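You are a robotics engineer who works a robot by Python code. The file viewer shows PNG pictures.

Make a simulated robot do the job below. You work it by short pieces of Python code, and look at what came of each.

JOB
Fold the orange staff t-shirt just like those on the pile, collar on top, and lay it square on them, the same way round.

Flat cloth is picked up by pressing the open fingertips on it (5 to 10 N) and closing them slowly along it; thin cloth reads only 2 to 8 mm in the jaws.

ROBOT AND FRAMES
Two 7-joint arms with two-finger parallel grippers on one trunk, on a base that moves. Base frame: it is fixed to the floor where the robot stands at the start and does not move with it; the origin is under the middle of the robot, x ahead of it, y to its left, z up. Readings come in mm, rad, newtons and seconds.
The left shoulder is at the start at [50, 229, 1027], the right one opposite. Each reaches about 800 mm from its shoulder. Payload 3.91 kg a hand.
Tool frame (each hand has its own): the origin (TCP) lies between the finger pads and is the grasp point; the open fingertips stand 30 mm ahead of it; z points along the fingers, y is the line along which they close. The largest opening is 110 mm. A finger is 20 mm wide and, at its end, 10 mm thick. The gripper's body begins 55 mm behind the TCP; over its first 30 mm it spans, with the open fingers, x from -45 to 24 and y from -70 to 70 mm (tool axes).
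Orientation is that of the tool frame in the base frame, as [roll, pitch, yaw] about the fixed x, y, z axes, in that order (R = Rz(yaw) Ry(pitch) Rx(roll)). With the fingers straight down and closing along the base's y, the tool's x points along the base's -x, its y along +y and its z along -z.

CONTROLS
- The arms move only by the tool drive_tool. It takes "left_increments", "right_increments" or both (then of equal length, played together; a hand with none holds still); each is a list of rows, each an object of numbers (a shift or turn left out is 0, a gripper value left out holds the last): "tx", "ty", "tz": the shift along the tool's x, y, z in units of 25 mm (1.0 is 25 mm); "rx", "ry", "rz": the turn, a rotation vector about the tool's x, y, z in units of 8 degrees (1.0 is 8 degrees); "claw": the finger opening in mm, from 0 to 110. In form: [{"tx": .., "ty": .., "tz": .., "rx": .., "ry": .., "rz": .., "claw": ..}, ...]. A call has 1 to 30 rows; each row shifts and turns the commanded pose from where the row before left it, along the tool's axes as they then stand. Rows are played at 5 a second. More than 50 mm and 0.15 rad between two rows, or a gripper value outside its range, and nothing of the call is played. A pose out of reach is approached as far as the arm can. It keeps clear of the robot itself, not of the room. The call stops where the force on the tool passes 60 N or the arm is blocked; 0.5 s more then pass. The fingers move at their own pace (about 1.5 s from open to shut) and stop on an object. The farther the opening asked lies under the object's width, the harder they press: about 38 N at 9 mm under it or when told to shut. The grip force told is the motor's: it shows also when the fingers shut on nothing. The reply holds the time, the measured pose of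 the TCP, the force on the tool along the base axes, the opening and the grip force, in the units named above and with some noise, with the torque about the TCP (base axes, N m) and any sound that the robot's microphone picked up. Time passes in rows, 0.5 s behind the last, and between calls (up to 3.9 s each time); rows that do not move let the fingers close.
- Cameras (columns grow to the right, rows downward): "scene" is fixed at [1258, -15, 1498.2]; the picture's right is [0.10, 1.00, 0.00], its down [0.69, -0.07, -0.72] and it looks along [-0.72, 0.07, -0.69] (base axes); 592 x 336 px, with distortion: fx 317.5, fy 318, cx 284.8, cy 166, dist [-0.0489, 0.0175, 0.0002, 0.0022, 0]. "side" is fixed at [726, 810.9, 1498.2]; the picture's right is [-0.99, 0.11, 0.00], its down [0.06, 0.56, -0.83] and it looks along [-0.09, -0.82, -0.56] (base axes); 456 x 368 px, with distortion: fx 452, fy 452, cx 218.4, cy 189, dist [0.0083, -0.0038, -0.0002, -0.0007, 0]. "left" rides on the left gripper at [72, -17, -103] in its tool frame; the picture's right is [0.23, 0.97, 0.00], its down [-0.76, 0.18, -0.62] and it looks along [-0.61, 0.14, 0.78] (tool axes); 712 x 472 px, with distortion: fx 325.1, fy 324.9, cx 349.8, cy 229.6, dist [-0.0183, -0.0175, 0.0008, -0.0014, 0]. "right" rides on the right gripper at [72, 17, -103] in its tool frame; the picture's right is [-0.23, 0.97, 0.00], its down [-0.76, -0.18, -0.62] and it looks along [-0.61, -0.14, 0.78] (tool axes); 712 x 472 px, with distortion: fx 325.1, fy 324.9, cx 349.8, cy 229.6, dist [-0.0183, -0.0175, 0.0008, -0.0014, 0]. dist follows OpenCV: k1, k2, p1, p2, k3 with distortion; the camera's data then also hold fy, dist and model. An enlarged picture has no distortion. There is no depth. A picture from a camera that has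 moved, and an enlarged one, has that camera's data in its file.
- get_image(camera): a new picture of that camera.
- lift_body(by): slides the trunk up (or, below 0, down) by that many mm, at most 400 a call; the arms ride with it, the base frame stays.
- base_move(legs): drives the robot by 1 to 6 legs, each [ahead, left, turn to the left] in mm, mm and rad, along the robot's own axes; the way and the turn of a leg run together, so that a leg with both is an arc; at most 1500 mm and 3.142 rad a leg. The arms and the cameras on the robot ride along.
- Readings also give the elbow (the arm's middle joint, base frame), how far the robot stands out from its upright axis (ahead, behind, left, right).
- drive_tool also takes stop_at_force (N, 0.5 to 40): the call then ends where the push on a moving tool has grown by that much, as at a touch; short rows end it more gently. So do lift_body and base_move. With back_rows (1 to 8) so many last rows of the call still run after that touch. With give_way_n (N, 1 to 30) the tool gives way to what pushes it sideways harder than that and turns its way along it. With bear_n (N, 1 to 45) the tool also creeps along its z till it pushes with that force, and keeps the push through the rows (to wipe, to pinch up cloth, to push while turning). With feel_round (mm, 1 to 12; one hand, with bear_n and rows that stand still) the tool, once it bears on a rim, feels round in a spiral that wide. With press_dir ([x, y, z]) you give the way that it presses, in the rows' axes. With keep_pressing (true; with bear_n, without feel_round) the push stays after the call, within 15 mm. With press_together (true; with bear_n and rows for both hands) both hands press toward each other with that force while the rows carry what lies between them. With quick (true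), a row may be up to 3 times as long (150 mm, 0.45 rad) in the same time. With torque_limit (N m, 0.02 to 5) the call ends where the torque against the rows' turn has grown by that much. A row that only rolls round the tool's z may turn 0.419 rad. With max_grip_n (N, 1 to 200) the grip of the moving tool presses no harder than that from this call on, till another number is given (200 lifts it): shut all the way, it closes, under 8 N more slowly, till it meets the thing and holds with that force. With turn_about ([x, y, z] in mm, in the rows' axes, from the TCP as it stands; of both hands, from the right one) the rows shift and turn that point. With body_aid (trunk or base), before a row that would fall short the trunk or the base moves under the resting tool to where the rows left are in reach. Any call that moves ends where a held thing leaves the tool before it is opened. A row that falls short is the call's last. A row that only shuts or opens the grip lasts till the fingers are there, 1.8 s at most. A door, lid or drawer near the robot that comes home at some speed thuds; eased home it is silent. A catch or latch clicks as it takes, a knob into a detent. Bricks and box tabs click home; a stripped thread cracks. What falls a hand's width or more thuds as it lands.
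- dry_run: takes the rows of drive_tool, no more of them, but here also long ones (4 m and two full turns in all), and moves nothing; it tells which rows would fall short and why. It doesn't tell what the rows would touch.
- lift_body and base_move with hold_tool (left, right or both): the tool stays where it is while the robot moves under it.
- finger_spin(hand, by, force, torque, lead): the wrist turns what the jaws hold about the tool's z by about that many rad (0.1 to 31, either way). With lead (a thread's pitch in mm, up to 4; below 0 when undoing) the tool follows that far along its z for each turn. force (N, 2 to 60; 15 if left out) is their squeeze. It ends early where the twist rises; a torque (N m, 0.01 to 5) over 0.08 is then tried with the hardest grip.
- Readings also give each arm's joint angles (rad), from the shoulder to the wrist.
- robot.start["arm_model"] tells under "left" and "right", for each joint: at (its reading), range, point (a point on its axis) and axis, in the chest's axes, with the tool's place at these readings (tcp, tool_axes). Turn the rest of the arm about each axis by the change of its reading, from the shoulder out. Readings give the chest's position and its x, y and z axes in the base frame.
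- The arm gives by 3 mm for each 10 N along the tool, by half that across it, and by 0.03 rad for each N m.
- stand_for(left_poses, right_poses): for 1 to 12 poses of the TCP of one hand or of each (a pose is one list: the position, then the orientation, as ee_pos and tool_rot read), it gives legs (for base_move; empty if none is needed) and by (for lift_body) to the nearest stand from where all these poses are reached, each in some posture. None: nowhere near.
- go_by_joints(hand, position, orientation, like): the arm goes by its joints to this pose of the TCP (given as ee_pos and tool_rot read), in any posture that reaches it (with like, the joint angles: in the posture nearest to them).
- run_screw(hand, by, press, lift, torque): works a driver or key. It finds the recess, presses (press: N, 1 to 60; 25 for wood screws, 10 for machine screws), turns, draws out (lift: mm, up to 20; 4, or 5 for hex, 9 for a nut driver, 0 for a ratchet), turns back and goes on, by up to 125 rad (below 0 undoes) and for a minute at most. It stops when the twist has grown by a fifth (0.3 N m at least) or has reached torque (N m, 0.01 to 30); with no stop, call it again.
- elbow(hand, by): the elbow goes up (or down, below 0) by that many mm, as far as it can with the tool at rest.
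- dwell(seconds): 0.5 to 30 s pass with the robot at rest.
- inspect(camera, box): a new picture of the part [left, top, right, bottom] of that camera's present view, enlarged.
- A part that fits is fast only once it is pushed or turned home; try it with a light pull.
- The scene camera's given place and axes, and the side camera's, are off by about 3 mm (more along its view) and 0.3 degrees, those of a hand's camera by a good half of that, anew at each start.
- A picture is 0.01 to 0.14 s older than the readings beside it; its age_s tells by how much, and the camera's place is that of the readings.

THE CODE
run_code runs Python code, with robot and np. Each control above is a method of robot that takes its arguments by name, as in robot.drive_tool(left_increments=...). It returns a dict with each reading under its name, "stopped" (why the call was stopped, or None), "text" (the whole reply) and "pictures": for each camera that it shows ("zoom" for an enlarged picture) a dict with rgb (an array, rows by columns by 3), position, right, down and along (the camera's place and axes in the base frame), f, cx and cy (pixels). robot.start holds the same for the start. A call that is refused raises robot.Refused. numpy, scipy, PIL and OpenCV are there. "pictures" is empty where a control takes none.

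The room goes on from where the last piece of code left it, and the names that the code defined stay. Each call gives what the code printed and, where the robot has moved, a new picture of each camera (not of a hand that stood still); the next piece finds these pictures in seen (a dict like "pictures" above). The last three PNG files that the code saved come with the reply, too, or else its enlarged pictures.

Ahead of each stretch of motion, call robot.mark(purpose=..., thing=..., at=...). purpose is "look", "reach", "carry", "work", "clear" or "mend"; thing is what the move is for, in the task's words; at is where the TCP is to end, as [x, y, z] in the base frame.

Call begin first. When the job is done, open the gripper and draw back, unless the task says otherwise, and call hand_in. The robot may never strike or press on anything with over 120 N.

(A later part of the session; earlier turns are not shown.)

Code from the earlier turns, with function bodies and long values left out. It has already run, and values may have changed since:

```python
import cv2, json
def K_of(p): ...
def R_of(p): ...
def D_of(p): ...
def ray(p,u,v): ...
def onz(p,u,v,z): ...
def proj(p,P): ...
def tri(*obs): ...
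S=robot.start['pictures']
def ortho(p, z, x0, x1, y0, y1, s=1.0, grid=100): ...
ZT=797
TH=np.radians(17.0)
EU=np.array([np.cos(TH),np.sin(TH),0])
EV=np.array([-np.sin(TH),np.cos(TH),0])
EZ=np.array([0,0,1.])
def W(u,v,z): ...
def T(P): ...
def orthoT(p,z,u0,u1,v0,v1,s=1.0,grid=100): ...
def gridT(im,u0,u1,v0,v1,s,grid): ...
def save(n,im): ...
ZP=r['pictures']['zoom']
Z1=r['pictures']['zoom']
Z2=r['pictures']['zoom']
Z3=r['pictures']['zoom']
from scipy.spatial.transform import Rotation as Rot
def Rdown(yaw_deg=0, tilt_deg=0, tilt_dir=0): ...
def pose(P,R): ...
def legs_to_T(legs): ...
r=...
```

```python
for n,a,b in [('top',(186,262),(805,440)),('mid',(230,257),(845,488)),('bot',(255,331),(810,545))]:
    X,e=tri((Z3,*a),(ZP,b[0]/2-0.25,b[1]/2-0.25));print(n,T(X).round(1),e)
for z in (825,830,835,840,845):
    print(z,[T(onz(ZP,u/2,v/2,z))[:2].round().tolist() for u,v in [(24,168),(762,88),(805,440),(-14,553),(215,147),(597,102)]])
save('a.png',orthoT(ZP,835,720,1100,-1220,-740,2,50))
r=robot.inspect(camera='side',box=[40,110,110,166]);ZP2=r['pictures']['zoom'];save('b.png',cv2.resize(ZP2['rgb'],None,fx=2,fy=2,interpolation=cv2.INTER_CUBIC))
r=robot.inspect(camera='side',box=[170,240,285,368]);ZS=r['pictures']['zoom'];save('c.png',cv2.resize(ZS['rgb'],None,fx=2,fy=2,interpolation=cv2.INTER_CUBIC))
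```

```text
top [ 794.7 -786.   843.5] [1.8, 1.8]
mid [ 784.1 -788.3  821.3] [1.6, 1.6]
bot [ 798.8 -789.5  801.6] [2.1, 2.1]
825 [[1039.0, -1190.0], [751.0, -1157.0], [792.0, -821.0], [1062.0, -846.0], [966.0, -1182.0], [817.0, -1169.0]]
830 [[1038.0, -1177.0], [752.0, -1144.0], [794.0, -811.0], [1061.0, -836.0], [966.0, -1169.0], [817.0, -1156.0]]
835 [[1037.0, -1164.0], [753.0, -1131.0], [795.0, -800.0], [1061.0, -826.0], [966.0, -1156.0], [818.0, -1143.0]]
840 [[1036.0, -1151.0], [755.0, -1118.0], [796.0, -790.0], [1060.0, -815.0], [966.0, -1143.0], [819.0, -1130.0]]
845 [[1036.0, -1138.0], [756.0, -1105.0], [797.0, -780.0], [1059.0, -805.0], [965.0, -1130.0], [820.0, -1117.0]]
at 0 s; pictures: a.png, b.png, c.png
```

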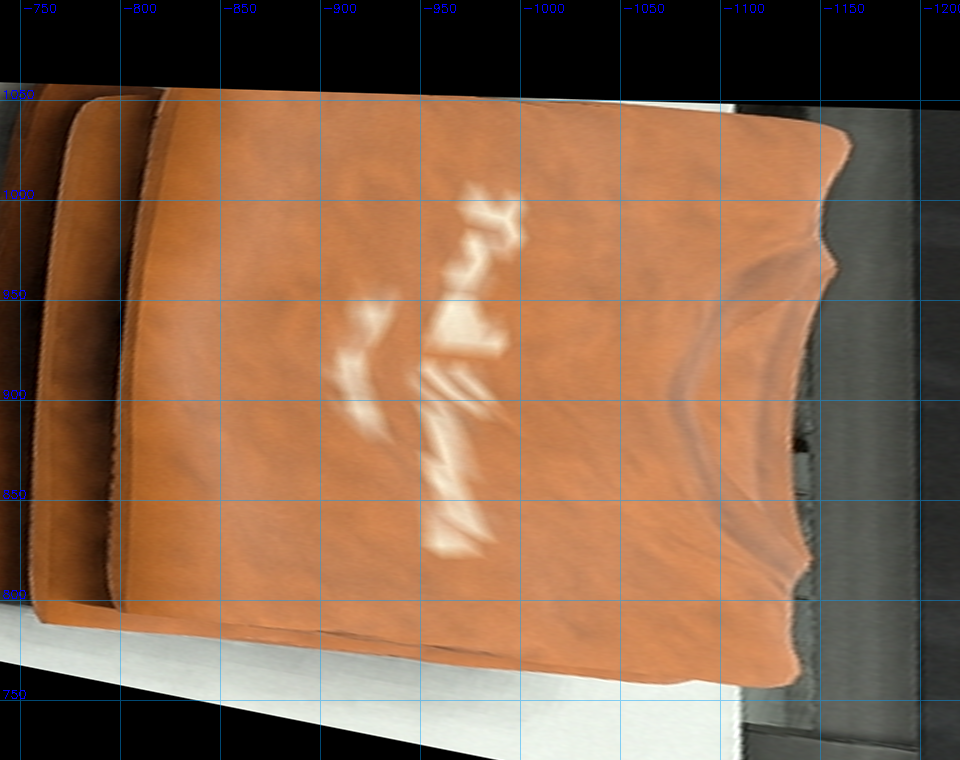

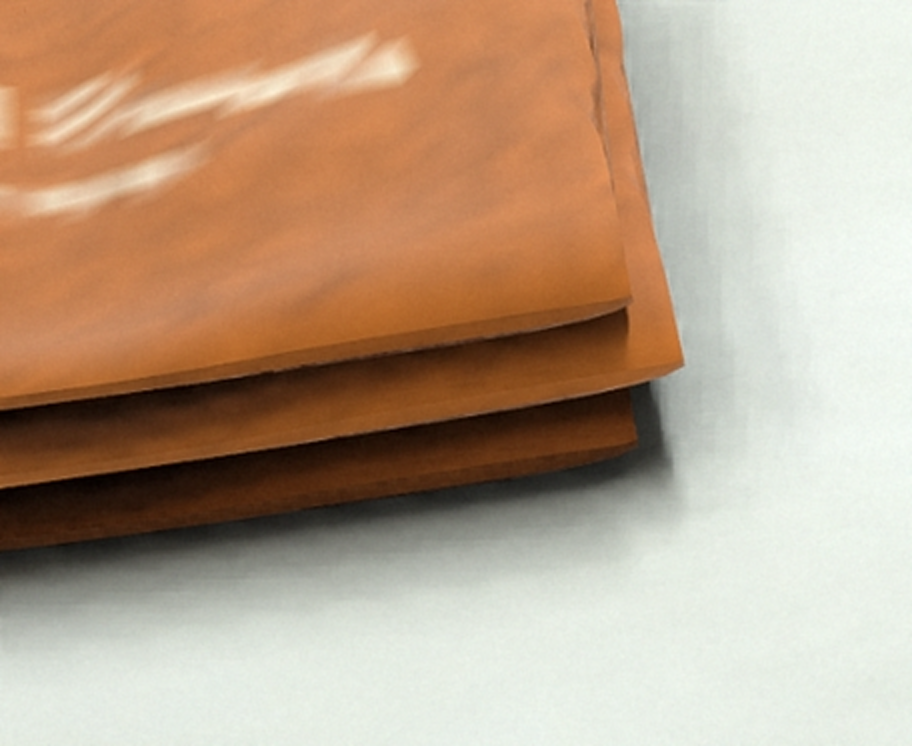

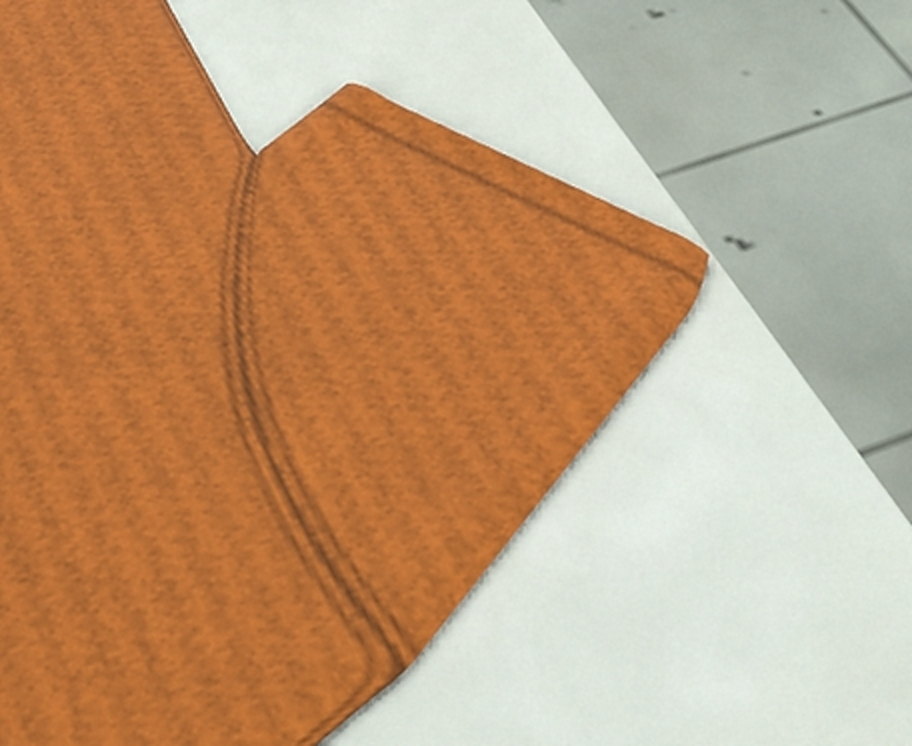

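```python
from scipy.interpolate import CubicSpline, PchipInterpolator
ST=dict(robot.start)
def upd(r):
    for k,v in r.items():
        if k not in('pictures','text'): ST[k]=v
    return r
def cur(h): return np.array(ST[h+'_ee_pos'],float),Rot.from_euler('xyz',ST[h+'_tool_rot']).as_matrix()
def rows_from(p0,R0,poses):
    out=[]
    for q in poses:
        p,R=q[0],q[1]
        t=R0.T@(p-p0)/25;r=Rot.from_matrix(R0.T@R).as_rotvec()/np.radians(8)
        d=dict(tx=float(t[0]),ty=float(t[1]),tz=float(t[2]),rx=float(r[0]),ry=float(r[1]),rz=float(r[2]))
        if len(q)>2 and q[2] is not None:d['claw']=float(q[2])
        out.append(d);p0,R0=p,R
    return out
def show(r=None):
    if r is not None: upd(r);print('stopped:',r['stopped'],'t',r['time_s'])
    for h in('left','right'):
        p,R=cur(h);z=R[:,2];y=R[:,1]
        print(h,'T',T(p).round(1),'tip',T(p+30*z).round(1),'z',T(z).round(2),'y',T(y).round(2),'F',T(ST[h+'_contact_force']).round(1),'w',ST[h+'_width'],'g',ST[h+'_grip_force'],'q',np.round(ST[h+'_joint angles'],2).tolist(),'elb',T(ST[h+'_elbow']).round())
    b=ST['robot x, y, heading'];print('base',T([b[0],b[1],0])[:2].round(1),round(np.degrees(b[2]-TH),1),'chest z',ST['chest position'][2],ST['stands out'])
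def virt(P,R,stand):
    # where a pose would lie relative to the robot as it stands now, were the robot at stand=(u,v,heading deg)
    b=ST['robot x, y, heading'];A=Rot.from_euler('z',b[2]-(TH+np.radians(stand[2]))).as_matrix()
    dz=stand[3] if len(stand)>3 else 0
    return A@(P-W(stand[0],stand[1],dz))+np.array([b[0],b[1],0]),A@R
def dry(L=None,Rr=None,stand=None):
    kw={}
    for h,ps in(('left',L),('right',Rr)):
        if ps is None: continue
        if stand is not None: ps=[virt(q[0],q[1],stand) for q in ps]
        kw[h+'_increments']=rows_from(*cur(h),ps)
    return robot.dry_run(**kw)['text']
def tip(u,v,h,R): return (W(u,v,ZT+h)-30*R[:,2],R)
R0=Rdown()
for B in (170,200,230,260):
    L=[tip(605,-45,80,R0),tip(605,-45,0,R0),tip(500,-45,40,R0),tip(415,-45,60,R0),tip(500,-45,140,R0),tip(600,-45,160,R0),tip(720,-45,120,Rdown(0,-10)),tip(795,-45,10,Rdown(0,-15))]
    Rr=[tip(705,-510,80,R0),tip(705,-510,0,R0),tip(600,-510,20,R0),tip(510,-510,30,R0),tip(550,-510,70,R0),tip(600,-510,80,Rdown(0,-10)),tip(660,-510,60,Rdown(0,-20)),tip(695,-510,10,Rdown(0,-30))]
    print(B,dry(L,Rr,(B,-290,0)))
```

```text
170 left hand would fall short: row 4, 7, 8 (row 4: joint 4 at its end (1 is at the shoulder); short by 27.0 mm and 0.0 rad; no clear posture reaches the last pose from here; it does with the base 100.0 mm ahead and 0.0 to the left; it does with the tool turned by [0.349, -0.367, -0.087] rad about the base axes; with body_aid the robot looks for a place from which the rows are in reach)
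200 left hand would fall short: row 4, 5, 8 (row 4: joint 4 at its end (1 is at the shoulder); short by 58.0 mm and 0.0 rad; another posture of the arm reaches the last pose; with body_aid the robot looks for a place from which the rows are in reach)
230 left hand would fall short: row 3, 4, 5, 8 (row 3: joint 4 at its end (1 is at the shoulder); short by 4.0 mm and 0.0 rad; another posture of the arm reaches the last pose; with body_aid the robot looks for a place from which the rows are in reach)
260 left hand would fall short: row 3, 4, 5, 8 (row 3: joint 4 at its end (1 is at the shoulder); short by 37.0 mm and 0.0 rad; another posture of the arm reaches the last pose; with body_aid the robot looks for a place from which the rows are in reach)
right hand would fall short: row 4, 5 (row 4: joint 4 at its end (1 is at the shoulder); short by 26.0 mm and 0.0 rad; another posture of the arm reaches the last pose; with body_aid the robot looks for a place from which the rows are in reach)
at 0 s; pictures: scene, side
```

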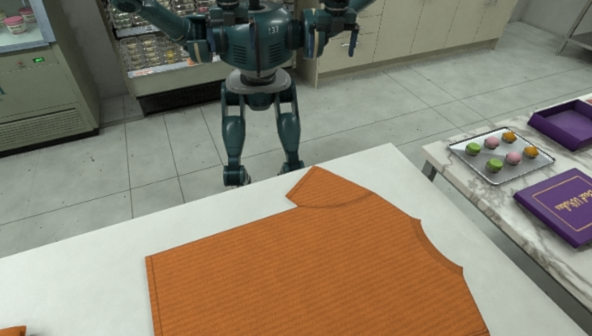

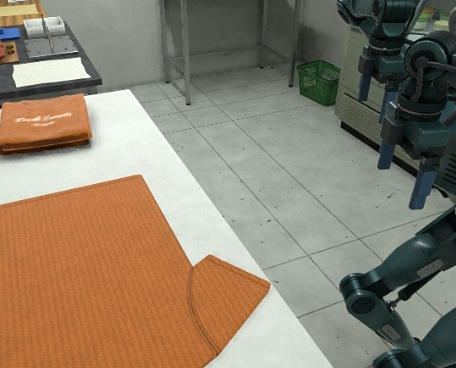

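```python
def leg_to(u,v,hdeg):
    b=ST['robot x, y, heading'];d=W(u,v,0)[:2]-np.array(b[:2]);c,s=np.cos(b[2]),np.sin(b[2])
    d=np.array([c*d[0]+s*d[1],-s*d[0]+c*d[1]]);t=TH+np.radians(hdeg)-b[2]
    if abs(t)>1e-3:
        V=np.array([[np.sin(t)/t,-(1-np.cos(t))/t],[(1-np.cos(t))/t,np.sin(t)/t]]);d=np.linalg.solve(V,d)
    return [float(d[0]),float(d[1]),float(t)]
def ease(n):
    t=np.arange(1,n+1)/n
    return 0.5*t+0.5*(0.5-0.5*np.cos(np.pi*t))
def path(h,wps,n,ts=None,claw=None,start=None):
    # smooth path of the fingertip through wps [(tcp,R)], n rows; claw: (from,to) over the rows
    p0,R0_=start if start is not None else cur(h)
    Ps=[p0+30*R0_[:,2]]+[q[0]+30*q[1][:,2] for q in wps];Rs=[R0_]+[q[1] for q in wps]
    if ts is None:
        d=np.r_[0,np.cumsum([np.linalg.norm(Ps[i+1]-Ps[i])+120*Rot.from_matrix(Rs[i].T@Rs[i+1]).magnitude()+1e-6 for i in range(len(wps))])];ts=d/d[-1]
    else: ts=np.r_[0,ts]
    Pt=np.array([T(p) for p in Ps]);rv=np.array([Rot.from_matrix(R@R0_.T).as_rotvec() for R in Rs])
    fp=PchipInterpolator(ts,Pt);fr=PchipInterpolator(ts,rv);out=[]
    for i,t in enumerate(ease(n)):
        R=Rot.from_rotvec(fr(t)).as_matrix()@R0_;q=fp(t);c=None
        if claw is not None:c=claw[i] if len(claw)==n and n!=2 else claw[0]+(claw[1]-claw[0])*min(1,(i+1)/(0.8*n))
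        out.append((W(*q)-30*R[:,2],R,c))
    return out
def drive(L=None,Rr=None,check=True,**kw):
    a={}
    if L is not None:a['left_increments']=rows_from(*cur('left'),L)
    if Rr is not None:a['right_increments']=rows_from(*cur('right'),Rr)
    if check:
        t=robot.dry_run(**a)['text']
        if 'short' in t and 'would fall short' in t:
            print('NOT MOVED:',t);return None
    r=robot.drive_tool(**a,**kw);show(r);return r
def Rt(yaw=0,tilt=0):
    # yaw about the vertical, then tilt about the closing axis (+: fingers point away from the camera side)
    return Rdown(yaw,tilt,yaw)
# grasp points
C=np.array([565,-14.]);D=np.array([644,-150.]);cd=(D-C)/np.linalg.norm(D-C);nin=np.array([-cd[1],cd[0]])
GL=C+0.46*(D-C)+16*nin;GR=np.array([707,-506.]);print(GL,nin)
robot.mark(purpose='reach',thing='near sleeve and hem corner of the orange t-shirt',at=W(GL[0],GL[1],ZT+30).tolist())
r=robot.base_move(legs=[leg_to(115,-285,0)]);print(r['text']);show(r)
L=path('left',[tip(GL[0]-10,GL[1],70,Rt(30))],14,claw=(110,60));Rr=path('right',[tip(GR[0]-10,GR[1],70,Rt(0))],14,claw=(110,54))
r=drive(L,Rr)
```

```text
[615.17519792 -68.52337768] [0.86469987 0.5022889 ]
time_s: 2.9
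left_ee_pos: [466.9, 71.1, 1108.7]
left_tool_rot: [-3.141, 0.007, -2.85]
left_contact_force: [0.2, 0.3, 0.1]
left_moment: [-0.05, 0.02, 0.0]
left_width: 109.9
left_grip_force: 0.0
left_joint angles: [-0.403, 2.374, 0.995, 1.817, 2.382, -1.719, 0.864]
left_elbow: [210.7, 218.1, 1239.0]
right_ee_pos: [480.8, -233.9, 1108.4]
right_tool_rot: [3.131, 0.004, -2.846]
right_contact_force: [0.1, 0.1, -0.1]
right_moment: [-0.01, 0.01, -0.01]
right_width: 109.9
right_grip_force: 0.0
right_joint angles: [2.438, 0.541, -1.567, 1.916, -0.712, 1.712, -1.695]
right_elbow: [518.1, -528.0, 1237.9]
trunk travel left (down, up): [-247.0, 256.0]
robot x, y, heading: [190.6, -239.6, 0.297]
stands out: [400.0, 300.0, 510.0, 420.0]
chest position: [191.2, -239.4, 1027.5]
chest axes: [[0.9565, 0.2916, 0.0], [-0.2916, 0.9565, -0.0003], [-0.0001, 0.0003, 1.0]]
stopped: None t 2.9
left T [ 467.3  -68.5 1108.7] tip [ 467.5  -68.5 1078.7] z [ 0.01 -0.   -1.  ] y [ 0.01  1.   -0.  ] F [0.3 0.2 0.1] w 109.9 g 0.0 q [-0.4, 2.37, 1.0, 1.82, 2.38, -1.72, 0.86] elb [ 265.  147. 1239.]
right T [ 391.4 -364.3 1108.4] tip [ 391.5 -363.9 1078.4] z [ 0.    0.01 -1.  ] y [0.   1.   0.01] F [ 0.1  0.1 -0.1] w 109.9 g 0.0 q [2.44, 0.54, -1.57, 1.92, -0.71, 1.71, -1.7] elb [ 341. -656. 1238.]
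base [ 112.2 -284.9] 0.0 chest z 1027.5 [400.0, 300.0, 510.0, 420.0]
stopped: None t 6.2
left T [605.  -68.9 897.1] tip [604.9 -68.9 867.1] z [-0. -0. -1.] y [-0.5   0.87  0.  ] F [-0.1 -0.3 -0.1] w 61.0 g 0.1 q [-0.92, 2.53, 0.8, 1.63, 2.11, -1.24, 1.25] elb [ 379.  109. 1176.]
right T [ 697.  -507.   896.5] tip [ 697.  -507.   866.5] z [-0.  0. -1.] y [0. 1. 0.] F [-0.1 -0.1 -0.2] w 55.1 g 0.0 q [1.83, 0.52, -1.87, 1.12, -1.29, 1.53, -2.58] elb [ 434. -651. 1094.]
base [ 112.3 -285. ] 0.0 chest z 1027.0 [630.0, 300.0, 470.0, 430.0]
at 6 s; pictures: scene, right, left, side
```

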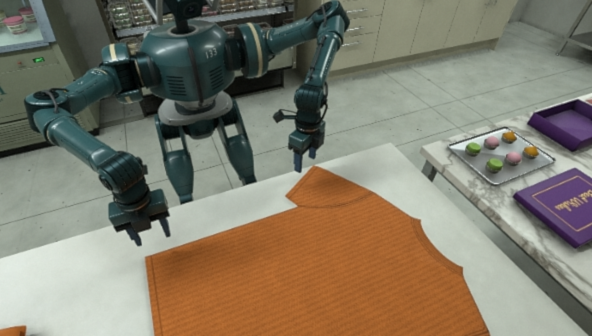

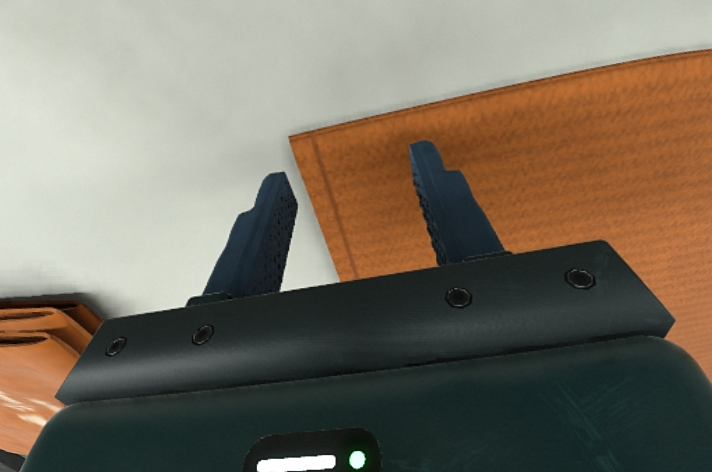

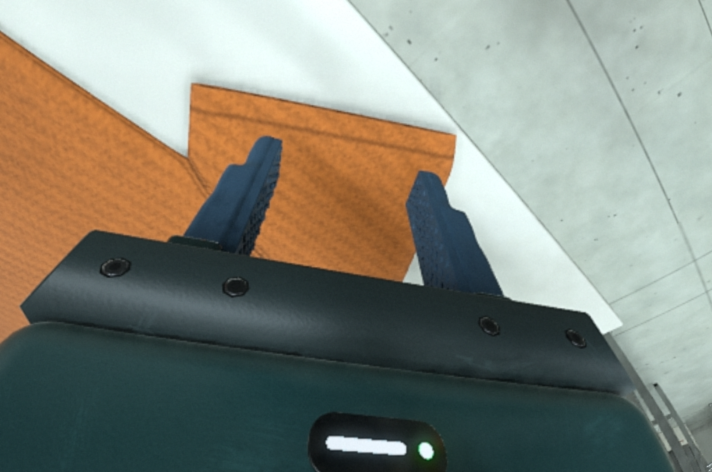

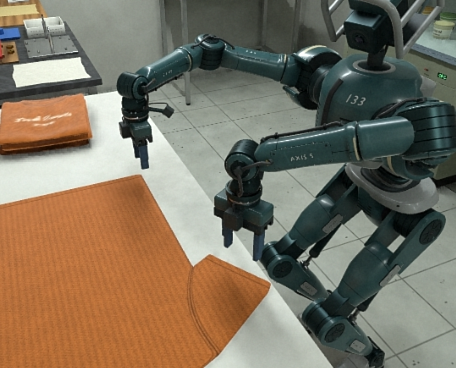

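```python
P1={k:dict(v) for k,v in seen.items()}
for n,(c,u,v) in dict(hem=('right',289,136),seam=('right',700,50),C=('left',456,134),D=('left',191,83),E=('left',187,158)).items():
    print(n,T(onz(P1[c],u,v,ZT)).round(1))
print(T(tri((P1['right'],289,136),(S['side'],141,174.5),(S['scene'],145.5,256.5))[0]))
print(T(tri((P1['left'],191,83),(S['side'],209.5,254.5),(S['scene'],285.5,195.5))[0]))
AM=robot.start['arm_model']
def fk(h,q):
    m=AM[h];R=np.eye(3);t=np.zeros(3);pts=[]
    for i in range(7):
        a=np.array(m['axis'][i]);a=a/np.linalg.norm(a);p=np.array(m['point'][i]);pts.append(R@p+t)
        Ri=Rot.from_rotvec(a*(q[i]-m['at'][i])).as_matrix()
        t=R@(p-Ri@p)+t;R=R@Ri
    return R@np.array(m['tcp'])+t,R@np.array(m['tool_axes']).T,pts
for h in('left','right'):
    p,R,_=fk(h,ST[h+'_joint angles']);A=np.array(ST['chest axes']).T
    print(h,(A@p+ST['chest position']).round(1),ST[h+'_ee_pos'])
L=[tip(615,-68,0,Rt(30)),tip(520,-68,35,Rt(30)),tip(415,-68,55,Rt(30)),tip(500,-68,140,Rt(20)),tip(600,-68,165,Rt(0)),tip(640,-68,160,Rt(-5,0))]
Rr=[tip(707,-506,0,Rt()),tip(610,-506,20,Rt()),tip(507,-506,30,Rt()),tip(550,-506,70,Rt()),tip(600,-506,80,Rt(0,-10)),tip(620,-506,75,Rt(0,-15))]
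print(dry(L,Rr))
for B in (330,360,400):
    L=[tip(640,-68,160,Rt(-5,0)),tip(720,-68,120,Rt(-20,-20)),tip(785,-68,10,Rt(-30,-40))]
    Rr=[tip(620,-506,75,Rt(0,-15)),tip(660,-506,60,Rt(0,-30)),tip(695,-506,10,Rt(0,-40))]
    print(B,dry(L,Rr,(B,-285,0)))
    print(' far',dry([tip(1000,-68,100,Rt(-30,20)),tip(1067,-68,0,Rt(-30,20))],[tip(975,-506,0,Rt(0,0))],(B,-285,0)) if 0 else dry([tip(1067,-68,0,Rt(-30,20))],[tip(975,-506,0,Rt(0,0))],(B,-285,0)))
r=robot.inspect(camera='right',box=[0,270,200,470]);ZR1=r['pictures']['zoom'];save('a.png',ZR1['rgb'])
```

```text
hem [ 697.5 -547.6  797. ]
seam [ 697.4 -293.1  797. ]
C [563.2 -13.9 797. ]
D [ 651.8 -154.1  797. ]
E [ 698.8 -133.4  797. ]
[ 695.51964532 -545.89443654  799.03451498]
[ 646.81678322 -150.12041774  802.00887174]
left [598.4 111.5 897.1] [598.7, 111.0, 897.1]
right [ 814.4 -281.   896.3] [814.8, -281.1, 896.5]
every row is in reach
330 left hand would fall short: row 3 (row 3: joint 1, 2 at its end (1 is at the shoulder); short by 81.0 mm and 0.227 rad; another posture of the arm reaches the last pose; with body_aid the robot looks for a place from which the rows are in reach)
 far left hand would fall short: row 1 (row 1: joint 1, 2 at its end (1 is at the shoulder); short by 165.0 mm and 0.733 rad; no clear posture reaches the last pose from here; it does with the base 100.0 mm ahead and 0.0 to the left; it does with the tool turned by [0.262, -0.436, 0.122] rad about the base axes; with body_aid the robot looks for a place from which the rows are in reach)
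360 left hand would fall short: row 3 (row 3: joint 1, 2 at its end (1 is at the shoulder); short by 63.0 mm and 0.175 rad; another posture of the arm reaches the last pose; with body_aid the robot looks for a place from which the rows are in reach)
 far left hand would fall short: row 1 (row 1: joint 1, 2 at its end (1 is at the shoulder); short by 129.0 mm and 0.646 rad; another posture of the arm reaches the last pose; with body_aid the robot looks for a place from which the rows are in reach)
400 left hand would fall short: row 3 (row 3: joint 1, 2 at its end (1 is at the shoulder); short by 40.0 mm and 0.122 rad; another posture of the arm reaches the last pose; with body_aid the robot looks for a place from which the rows are in reach)
 far left hand would fall short: row 1 (row 1: joint 1, 2 at its end (1 is at the shoulder); short by 80.0 mm and 0.489 rad; another posture of the arm reaches the last pose; with body_aid the robot looks for a place from which the rows are in reach)
at 6 s; pictures: scene, side, a.png
```

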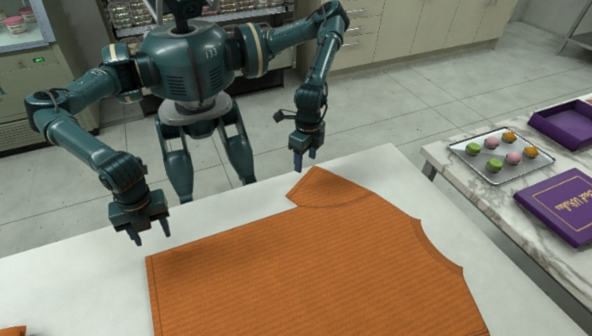

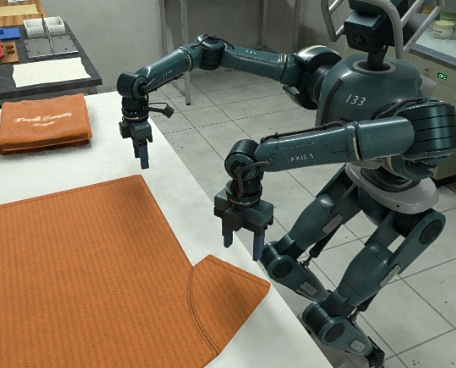

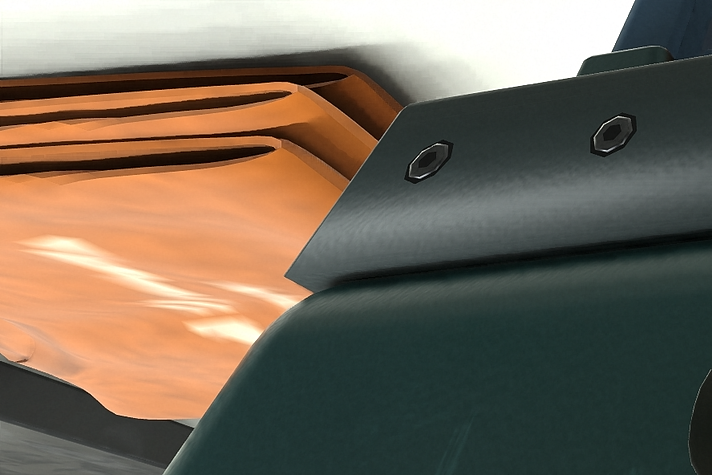

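```python
from scipy.optimize import least_squares
def ik(h,P,R,stand,q0,wmid=0.3):
    A=Rot.from_euler('z',TH+np.radians(stand[2])).as_matrix();dz=stand[3] if len(stand)>3 else 0
    p=A.T@(P-W(stand[0],stand[1],1027+dz));Rc=A.T@R
    rg=np.array(AM[h]['range']);mid=rg.mean(1);hw=(rg[:,1]-rg[:,0])/2
    def f(q):
        a,b,_=fk(h,q);return np.r_[a-p,200*Rot.from_matrix(b.T@Rc).as_rotvec(),wmid*((q-mid)/hw)**3*3,0.1*(q-q0)]
    s=least_squares(f,np.clip(q0,rg[:,0]+0.03,rg[:,1]-0.03),bounds=(rg[:,0]+0.02,rg[:,1]-0.02))
    el=A@fk(h,s.x)[2][3]+W(stand[0],stand[1],1027+dz)
    return s.x,float(np.linalg.norm(s.fun[:6])),T(el)
seq=[(tip(615,-68,70,Rt(30)),(112,-285,0)),(tip(415,-68,55,Rt(30)),(112,-285,0)),(tip(640,-68,160,Rt(-5)),(112,-285,0)),(tip(640,-68,160,Rt(-5)),(390,-285,0)),(tip(785,-68,10,Rt(-30,-40)),(390,-285,0)),(tip(1067,-68,0,Rt(-30,20)),(390,-285,0)),(tip(880,-68,170,Rt(0,30)),(390,-285,0)),(tip(695,-68,10,Rt(30,40)),(390,-285,0)),(tip(845,110,0,Rt(-90,0)),(300,-50,0)),(tip(845,-500,0,Rt(-90,-40)),(300,-450,0)),(tip(1020,-1100,400,Rt(-90,0)),(400,-950,-30,200)),(tip(1020,-810,65,Rt(-90,35)),(400,-850,-30,200))]
for q0 in ([2.22,0.61,-2.34,1.63,2.11,-1.24,1.25],[2.22,0.61,-2.34,1.63,-1.03,1.24,-1.89]):
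    q=np.array(q0);print()
    for (P,R),st in seq:
        q,e,el=ik('left',P,R,st,q);print(q.round(2),round(e,1),el.round())
```

```text
[ 1.83  0.74 -1.76  1.58  1.76 -1.56  1.35] 0.0 [ 397.  139. 1086.]
[ 1.86  1.12 -1.69  2.4   1.76 -1.57  1.8 ] 0.0 [ 310.  214. 1068.]
[ 2.    0.63 -1.78  1.35  1.9  -1.7   0.62] 0.0 [ 402.  110. 1133.]
[ 2.19  1.13 -1.55  2.43  2.19 -1.74  1.27] 0.0 [ 562.  216. 1115.]
[ 1.8   0.47 -2.08  1.48  2.08 -1.85  0.37] 0.0 [ 719.   70. 1081.]
[ 1.44  0.5  -1.37  0.93  1.43 -1.27 -0.11] 0.0 [720.  74. 994.]
[ 1.96  0.96 -1.59  2.03  1.45 -1.49  1.08] 0.0 [ 620.  186. 1101.]
[ 2.17  0.25 -2.36  2.49  1.29 -1.42  2.72] 51.4 [ 699.    6. 1187.]
[ 1.63  0.52 -1.69  1.36  1.64 -1.49 -0.74] 0.0 [ 628.  317. 1040.]
[ 1.47 -0.38 -1.57  0.62  1.06 -1.94 -0.67] 44.9 [ 629. -355.  998.]
[ 1.93  0.21 -1.69  0.59  1.81 -1.84 -0.65] 0.0 [ 830. -883. 1333.]
[ 0.6   1.03 -0.74  1.37  1.67 -1.07 -1.05] 0.0 [ 782. -508. 1094.]

[ 1.87  0.74 -1.81  1.58 -1.35  1.53 -1.8 ] 0.0 [ 396.  138. 1094.]
[ 1.87  1.12 -1.71  2.4  -1.38  1.56 -1.34] 0.0 [ 310.  214. 1070.]
[ 2.01  0.63 -1.8   1.35 -1.23  1.69 -2.53] 0.0 [ 401.  110. 1136.]
[ 2.19  1.13 -1.55  2.43 -0.95  1.74 -1.87] 0.0 [ 562.  216. 1115.]
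[ 1.77  0.49 -2.04  1.48 -1.09  1.87 -2.76] 0.0 [ 719.   73. 1075.]
[ 1.63  0.56 -1.78  1.13 -1.57  1.05 -2.98] 27.7 [ 713.   92. 1038.]
[ 2.01  0.96 -1.65  2.03 -1.68  1.46 -2.06] 0.0 [ 617.  186. 1109.]
[ 2.24  0.18 -2.4   2.49 -1.83  1.33 -0.39] 51.4 [ 691.  -13. 1205.]
[ 2.18  0.33 -2.55  1.87 -1.71  0.68 -2.98] 106.1 [ 603.  268. 1183.]
[ 1.75 -0.28 -2.04  1.15 -1.57  1.66 -2.98] 129.5 [ 640. -325. 1070.]
[ 1.84  0.48 -1.44  1.3  -1.57  1.76 -2.98] 104.6 [ 857. -804. 1305.]
[ 1.75  1.06 -2.55  1.69 -2.09  0.06 -2.98] 70.1 [ 830. -528. 1239.]
at 6 s; pictures: none, as the robot has not moved
```

```python
qa=np.array(ST['left_joint angles']);P,R=tip(619,-68,70,Rt(31))
qb,e,_=ik('left',P,R,(112.3,-285,0),np.array([1.83,0.74,-1.76,1.58,1.76,-1.56,1.35]))
A=np.array(ST['chest axes']).T
for t in np.linspace(0,1,11):
    p,Rr_,pts=fk('left',qa+(qb-qa)*t);pw=A@p+ST['chest position'];z=A@Rr_[:,2]
    print(round(t,1),T(pw+30*z).round(),T(z).round(2),T(A@pts[3]+ST['chest position']).round())
```

```text
0.0 [605. -68. 867.] [-0. -0. -1.] [ 380.  109. 1176.]
0.1 [605.  62. 917.] [ 0.09  0.07 -0.99] [ 312.  156. 1198.]
0.2 [571. 163. 937.] [ 0.14  0.06 -0.99] [ 246.  196. 1188.]
0.3 [530. 223. 921.] [ 0.16 -0.02 -0.99] [ 195.  226. 1152.]
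0.4 [506. 236. 879.] [ 0.17 -0.15 -0.97] [ 170.  246. 1100.]
0.5 [508. 208. 833.] [ 0.15 -0.3  -0.94] [ 175.  254. 1044.]
0.6 [530. 150. 801.] [ 0.1  -0.41 -0.91] [ 207.  250. 1000.]
0.7 [559.  77. 793.] [ 0.02 -0.45 -0.89] [259. 235. 979.]
0.8 [584.   8. 804.] [-0.05 -0.4  -0.92] [317. 210. 987.]
0.9 [603. -44. 830.] [-0.07 -0.24 -0.97] [ 368.  177. 1024.]
1.0 [620. -69. 867.] [ 0. -0. -1.] [ 400.  137. 1084.]
at 6 s; pictures: none, as the robot has not moved
```

```python
C=np.array([564,-14.]);D=np.array([649,-152.]);cd=(D-C)/np.linalg.norm(D-C);nin=np.array([-cd[1],cd[0]])
GL=C+0.46*(D-C)+16*nin;GR=np.array([711,-506.]);print(GL)
P,R=tip(GL[0],GL[1],120,Rt(31))
qb,e,_=ik('left',P,R,(112.3,-285,0),np.array([1.83,0.74,-1.76,1.58,1.76,-1.56,1.35]))
robot.mark(purpose='reach',thing='near sleeve of the orange t-shirt',at=W(GL[0],GL[1],ZT+30).tolist())
try:
    ps=pose(P,R);r=robot.go_by_joints(hand='left',position=ps[:3],orientation=ps[3:],like=[float(a) for a in qb]);print(r['text'][:300]);show(r)
except robot.Refused as e: print('refused',e)
```

```text
[616.72314248 -69.08893398]
time_s: 11.9
left_ee_pos: [610.0, 114.3, 947.2]
left_tool_rot: [-3.138, -0.002, -2.306]
left_contact_force: [-0.1, 0.1, 0.0]
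left_moment: [-0.01, -0.02, 0.0]
left_width: 61.0
left_grip_force: 0.2
left_joint angles: [1.897, 0.723, -1.703, 1.534, 1.815, -1.662, 1.347]
left_elbow: [340.1, 243.9, 1104.1
stopped: None t 11.9
left T [616.8 -69.  947.2] tip [616.8 -69.2 917.2] z [ 0. -0. -1.] y [-0.51  0.86 -0.  ] F [-0.1  0.1  0. ] w 61.0 g 0.2 q [1.9, 0.72, -1.7, 1.53, 1.82, -1.66, 1.35] elb [ 397.  134. 1104.]
right T [ 696.9 -506.8  897. ] tip [ 696.9 -506.7  867. ] z [ 0.  0. -1.] y [0. 1. 0.] F [-0.4 -0.2 -0.2] w 55.1 g 0.1 q [1.83, 0.52, -1.87, 1.12, -1.29, 1.53, -2.57] elb [ 434. -651. 1095.]
base [ 112.3 -285. ] 0.0 chest z 1028.0 [630.0, 300.0, 480.0, 430.0]
at 12 s; pictures: scene, left, side
```

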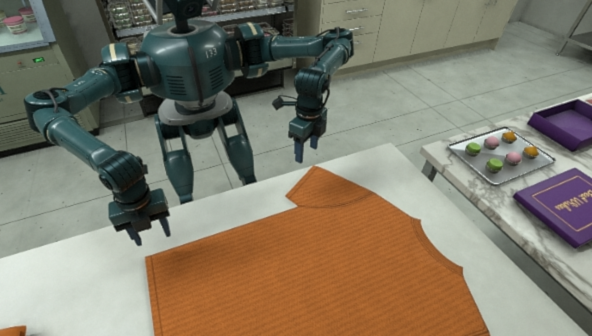

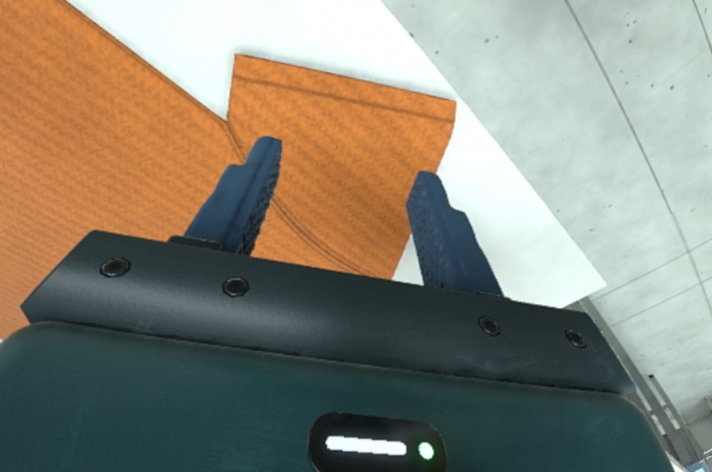

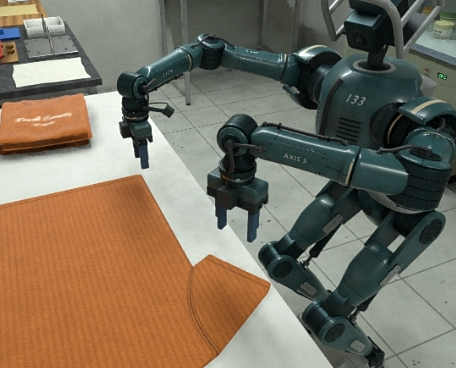

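```python
robot.mark(purpose='reach',thing='near sleeve and hem corner of the orange t-shirt',at=W(GL[0],GL[1],ZT+30).tolist())
L=path('left',[tip(GL[0],GL[1],12,Rt(31))],7);Rr=path('right',[tip(GR[0],GR[1],12,Rt(0))],7)
r=drive(L,Rr)
def pinch(hands,n_still=6,n_close=12,f=7):
    a={}
    for h in hands:
        w=ST[h+'_width']
        a[h+'_increments']=[{} if 0 else dict(tz=0.0) for _ in range(n_still)]+[dict(claw=float(max(0,w*(1-(i+1)/n_close)))) for i in range(n_close)]+[dict(claw=0.0)]*2
    r=robot.drive_tool(**a,bear_n=f);show(r);return r
r=pinch(['left','right']);print(r['text'])
```

```text
stopped: None t 14.0
left T [616.9 -69.1 838.9] tip [616.9 -68.9 808.9] z [ 0.    0.01 -1.  ] y [-0.51  0.86  0.  ] F [-0.1  0.   0. ] w 58.1 g 0.1 q [1.73, 0.74, -1.79, 1.6, 1.68, -1.46, 1.38] elb [ 402.  139. 1061.]
right T [ 711.1 -505.9  838.6] tip [ 711.  -505.9  808.6] z [-0. -0. -1.] y [-0.  1. -0.] F [-0.1 -0.4 -0.2] w 55.1 g 0.2 q [1.74, 0.47, -1.92, 1.04, -1.3, 1.42, -2.62] elb [ 445. -639. 1069.]
base [ 112.3 -285. ] 0.0 chest z 1026.7 [640.0, 300.0, 490.0, 420.0]
stopped: None t 30.0
left T [616.9 -69.6 835.8] tip [617.  -69.6 805.8] z [ 0. -0. -1.] y [-0.51  0.86 -0.  ] F [ 0.4 -1.1  8.9] w 5.1 g 7.1 q [1.72, 0.74, -1.78, 1.6, 1.67, -1.45, 1.38] elb [ 403.  139. 1057.]
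right T [ 711.2 -505.8  834.3] tip [ 711.4 -505.9  804.3] z [ 0.01 -0.   -1.  ] y [-0.  1. -0.] F [-0.9 -0.6  5.6] w 3.2 g 38.2 q [1.73, 0.47, -1.92, 1.05, -1.32, 1.41, -2.61] elb [ 445. -639. 1066.]
base [ 112.3 -285. ] 0.0 chest z 1026.7 [640.0, 300.0, 490.0, 420.0]
time_s: 30.0
left_ee_pos: [610.3, 113.8, 835.8]
left_tool_rot: [-3.14, 0.001, -2.306]
left_contact_force: [0.7, -0.9, 8.9]
left_mean force: [0.42, -0.48, 6.75]
left_moment: [-0.06, -0.03, -0.01]
left_width: 5.1
left_grip_force: 7.1
left_joint angles: [1.716, 0.744, -1.78, 1.597, 1.674, -1.454, 1.377]
left_elbow: [344.8, 250.9, 1057.1]
right_ee_pos: [828.0, -275.8, 834.3]
right_tool_rot: [-3.138, 0.007, -2.842]
right_contact_force: [-0.7, -0.8, 5.6]
right_mean force: [-0.5, -0.27, 6.79]
right_moment: [0.04, 0.0, 0.0]
right_width: 3.2
right_grip_force: 38.2
right_joint angles: [1.733, 0.473, -1.915, 1.051, -1.316, 1.41, -2.613]
right_elbow: [612.1, -480.9, 1066.1]
left joints allow a turn about the tool's z of: [4.363, -1.571]
right joints allow a turn about the tool's z of: [5.76, -0.349]
trunk travel left (down, up): [-247.0, 256.0]
robot x, y, heading: [190.7, -239.7, 0.297]
stands out: [640.0, 300.0, 490.0, 420.0]
chest position: [190.6, -240.3, 1026.7]
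chest axes: [[0.9565, 0.2916, 0.0013], [-0.2916, 0.9565, 0.0002], [-0.0012, -0.0005, 1.0]]
at 30 s; pictures: scene, right, left, side
```

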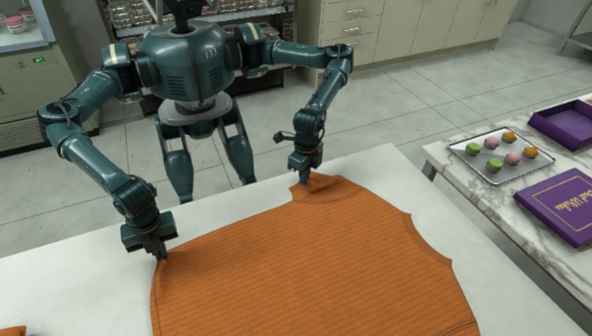

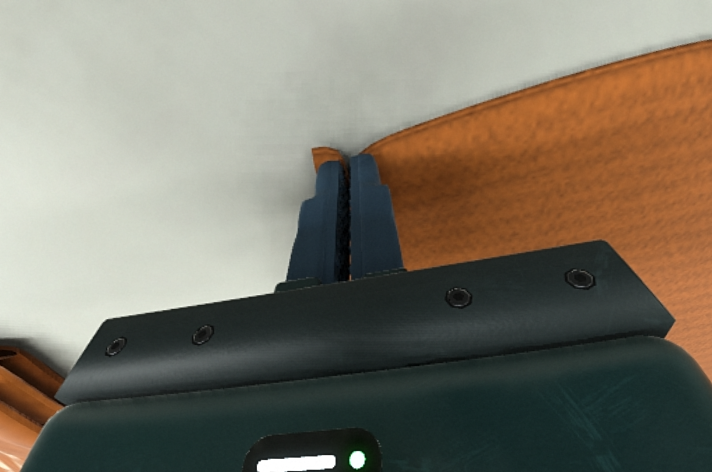

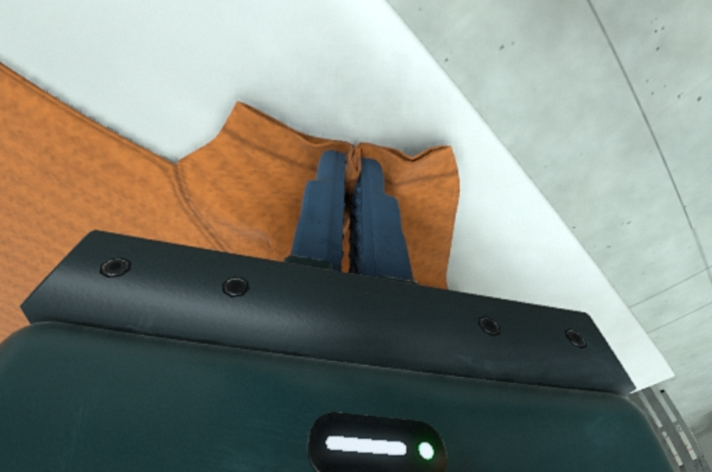

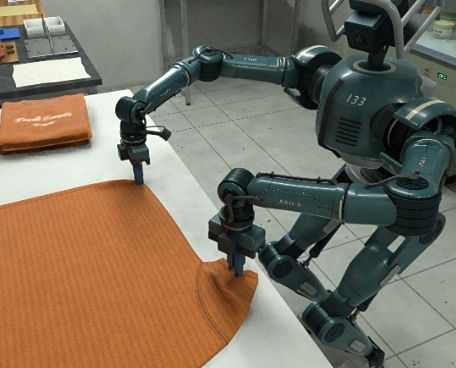

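```python
def zoom(cam,box,name=None,k=1):
    z=robot.inspect(camera=cam,box=box)['pictures']['zoom']
    if name: save(name,cv2.resize(z['rgb'],None,fx=k,fy=k,interpolation=cv2.INTER_CUBIC))
    return z
def tops(name='c.png',z=802,u0=500,u1=1200,v0=-700,v1=300,s=0.9,pics=None):
    pics=pics or seen
    a=orthoT(pics['scene'],z,u0,u1,v0,v1,s,50);b=orthoT(pics['side'],z,u0,u1,v0,v1,s,50);save(name,np.vstack([a,b]))
zoom('right',[280,120,430,220],'a.png');zoom('left',[280,120,430,220],'b.png');tops()
```

```text
at 30 s; pictures: a.png, b.png, c.png
```

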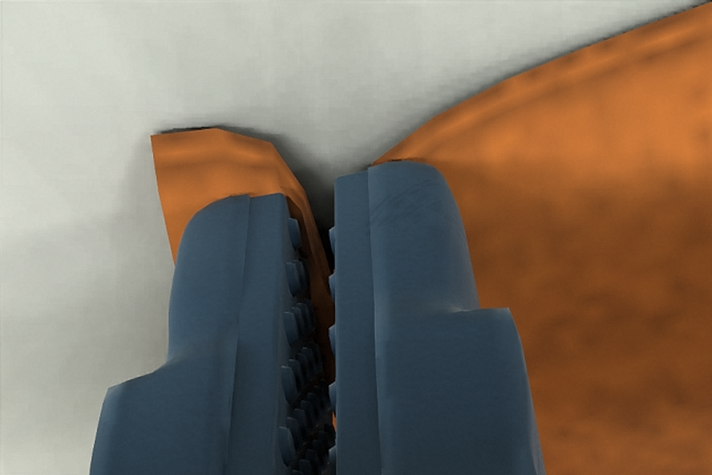

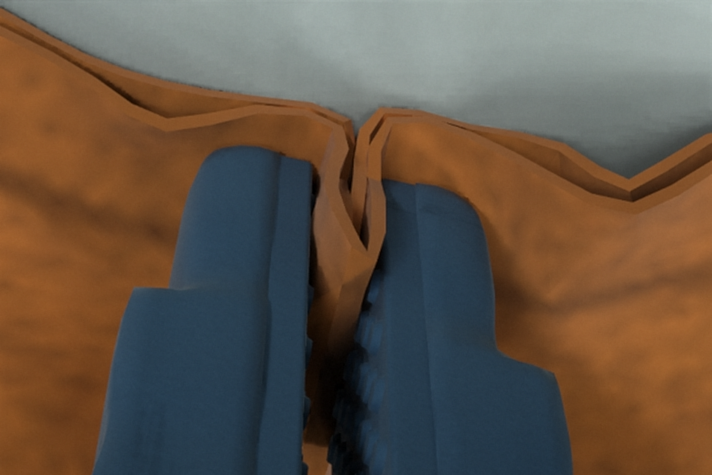

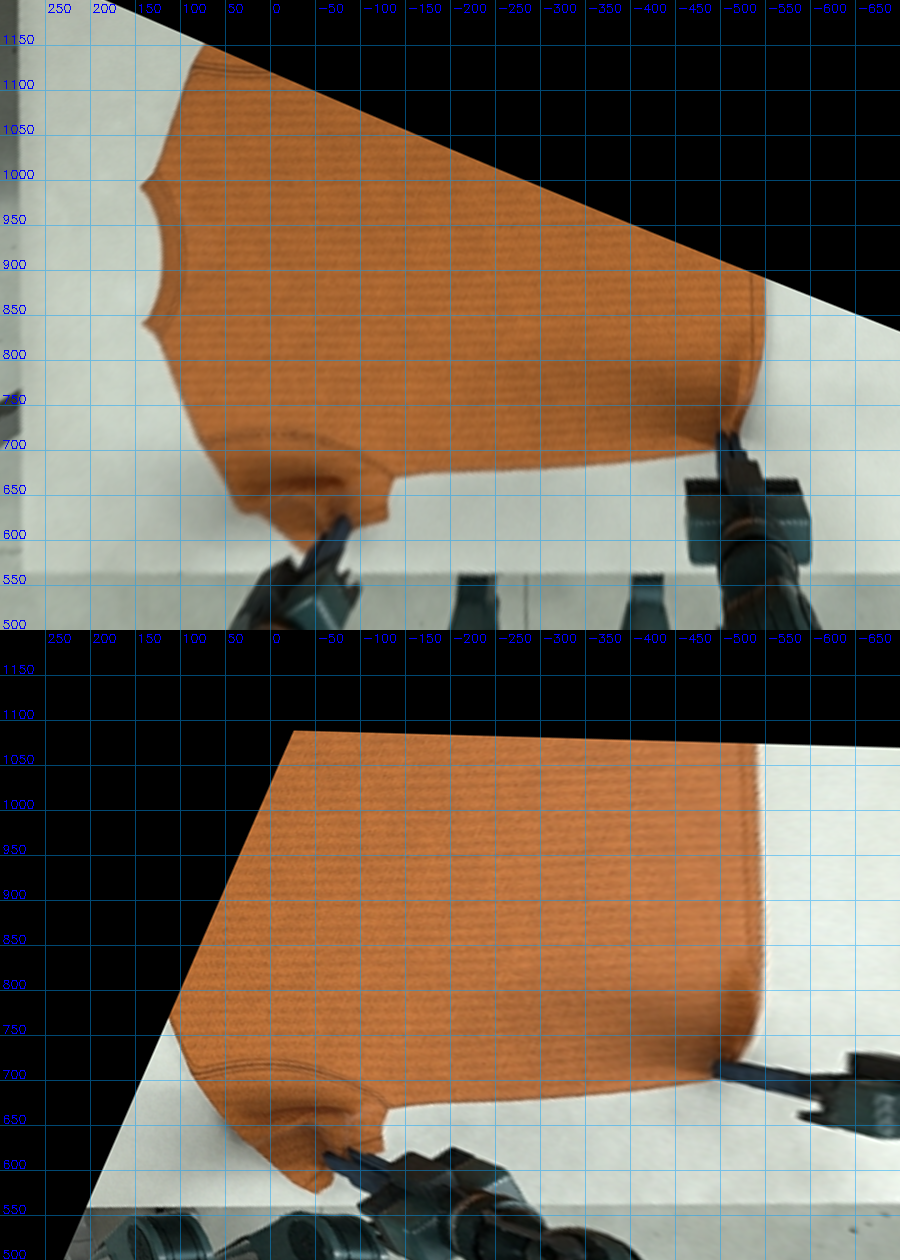

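```python
ZT=801
robot.mark(purpose='work',thing='orange t-shirt: draw it nearer by its near side',at=W(445,-65,ZT+70).tolist())
L=path('left',[tip(600,-69,22,Rt(31)),tip(545,-68,32,Rt(31))],8,claw=(0,0));Rr=path('right',[tip(695,-506,20,Rt(0)),tip(625,-506,28,Rt(0))],8,claw=(0,0))
r=drive(L,Rr)
zoom('right',[250,100,460,240],'a.png');tops(pics={k:robot.get_image(camera=k)['pictures'][k] for k in('scene','side')},u0=450,u1=1150)
```

```text
stopped: None t 32.1
left T [545.3 -68.  858.7] tip [545.3 -68.  828.7] z [-0.  0. -1.] y [-0.51  0.86  0.  ] F [ 0.1 -1.1 -0.1] w 4.9 g 6.2 q [1.78, 0.9, -1.76, 1.92, 1.68, -1.5, 1.55] elb [ 368.  174. 1068.]
right T [ 624.7 -506.4  855.1] tip [ 624.4 -506.2  825.1] z [-0.01  0.   -1.  ] y [-0.  1.  0.] F [-0.2  0.5 -0.5] w 3.2 g 37.7 q [1.84, 0.71, -1.92, 1.55, -1.35, 1.42, -2.36] elb [ 402. -703. 1088.]
base [ 112.3 -285. ] 0.0 chest z 1028.3 [560.0, 300.0, 520.0, 490.0]
at 32 s; pictures: scene, right, left, side, a.png, c.png
```

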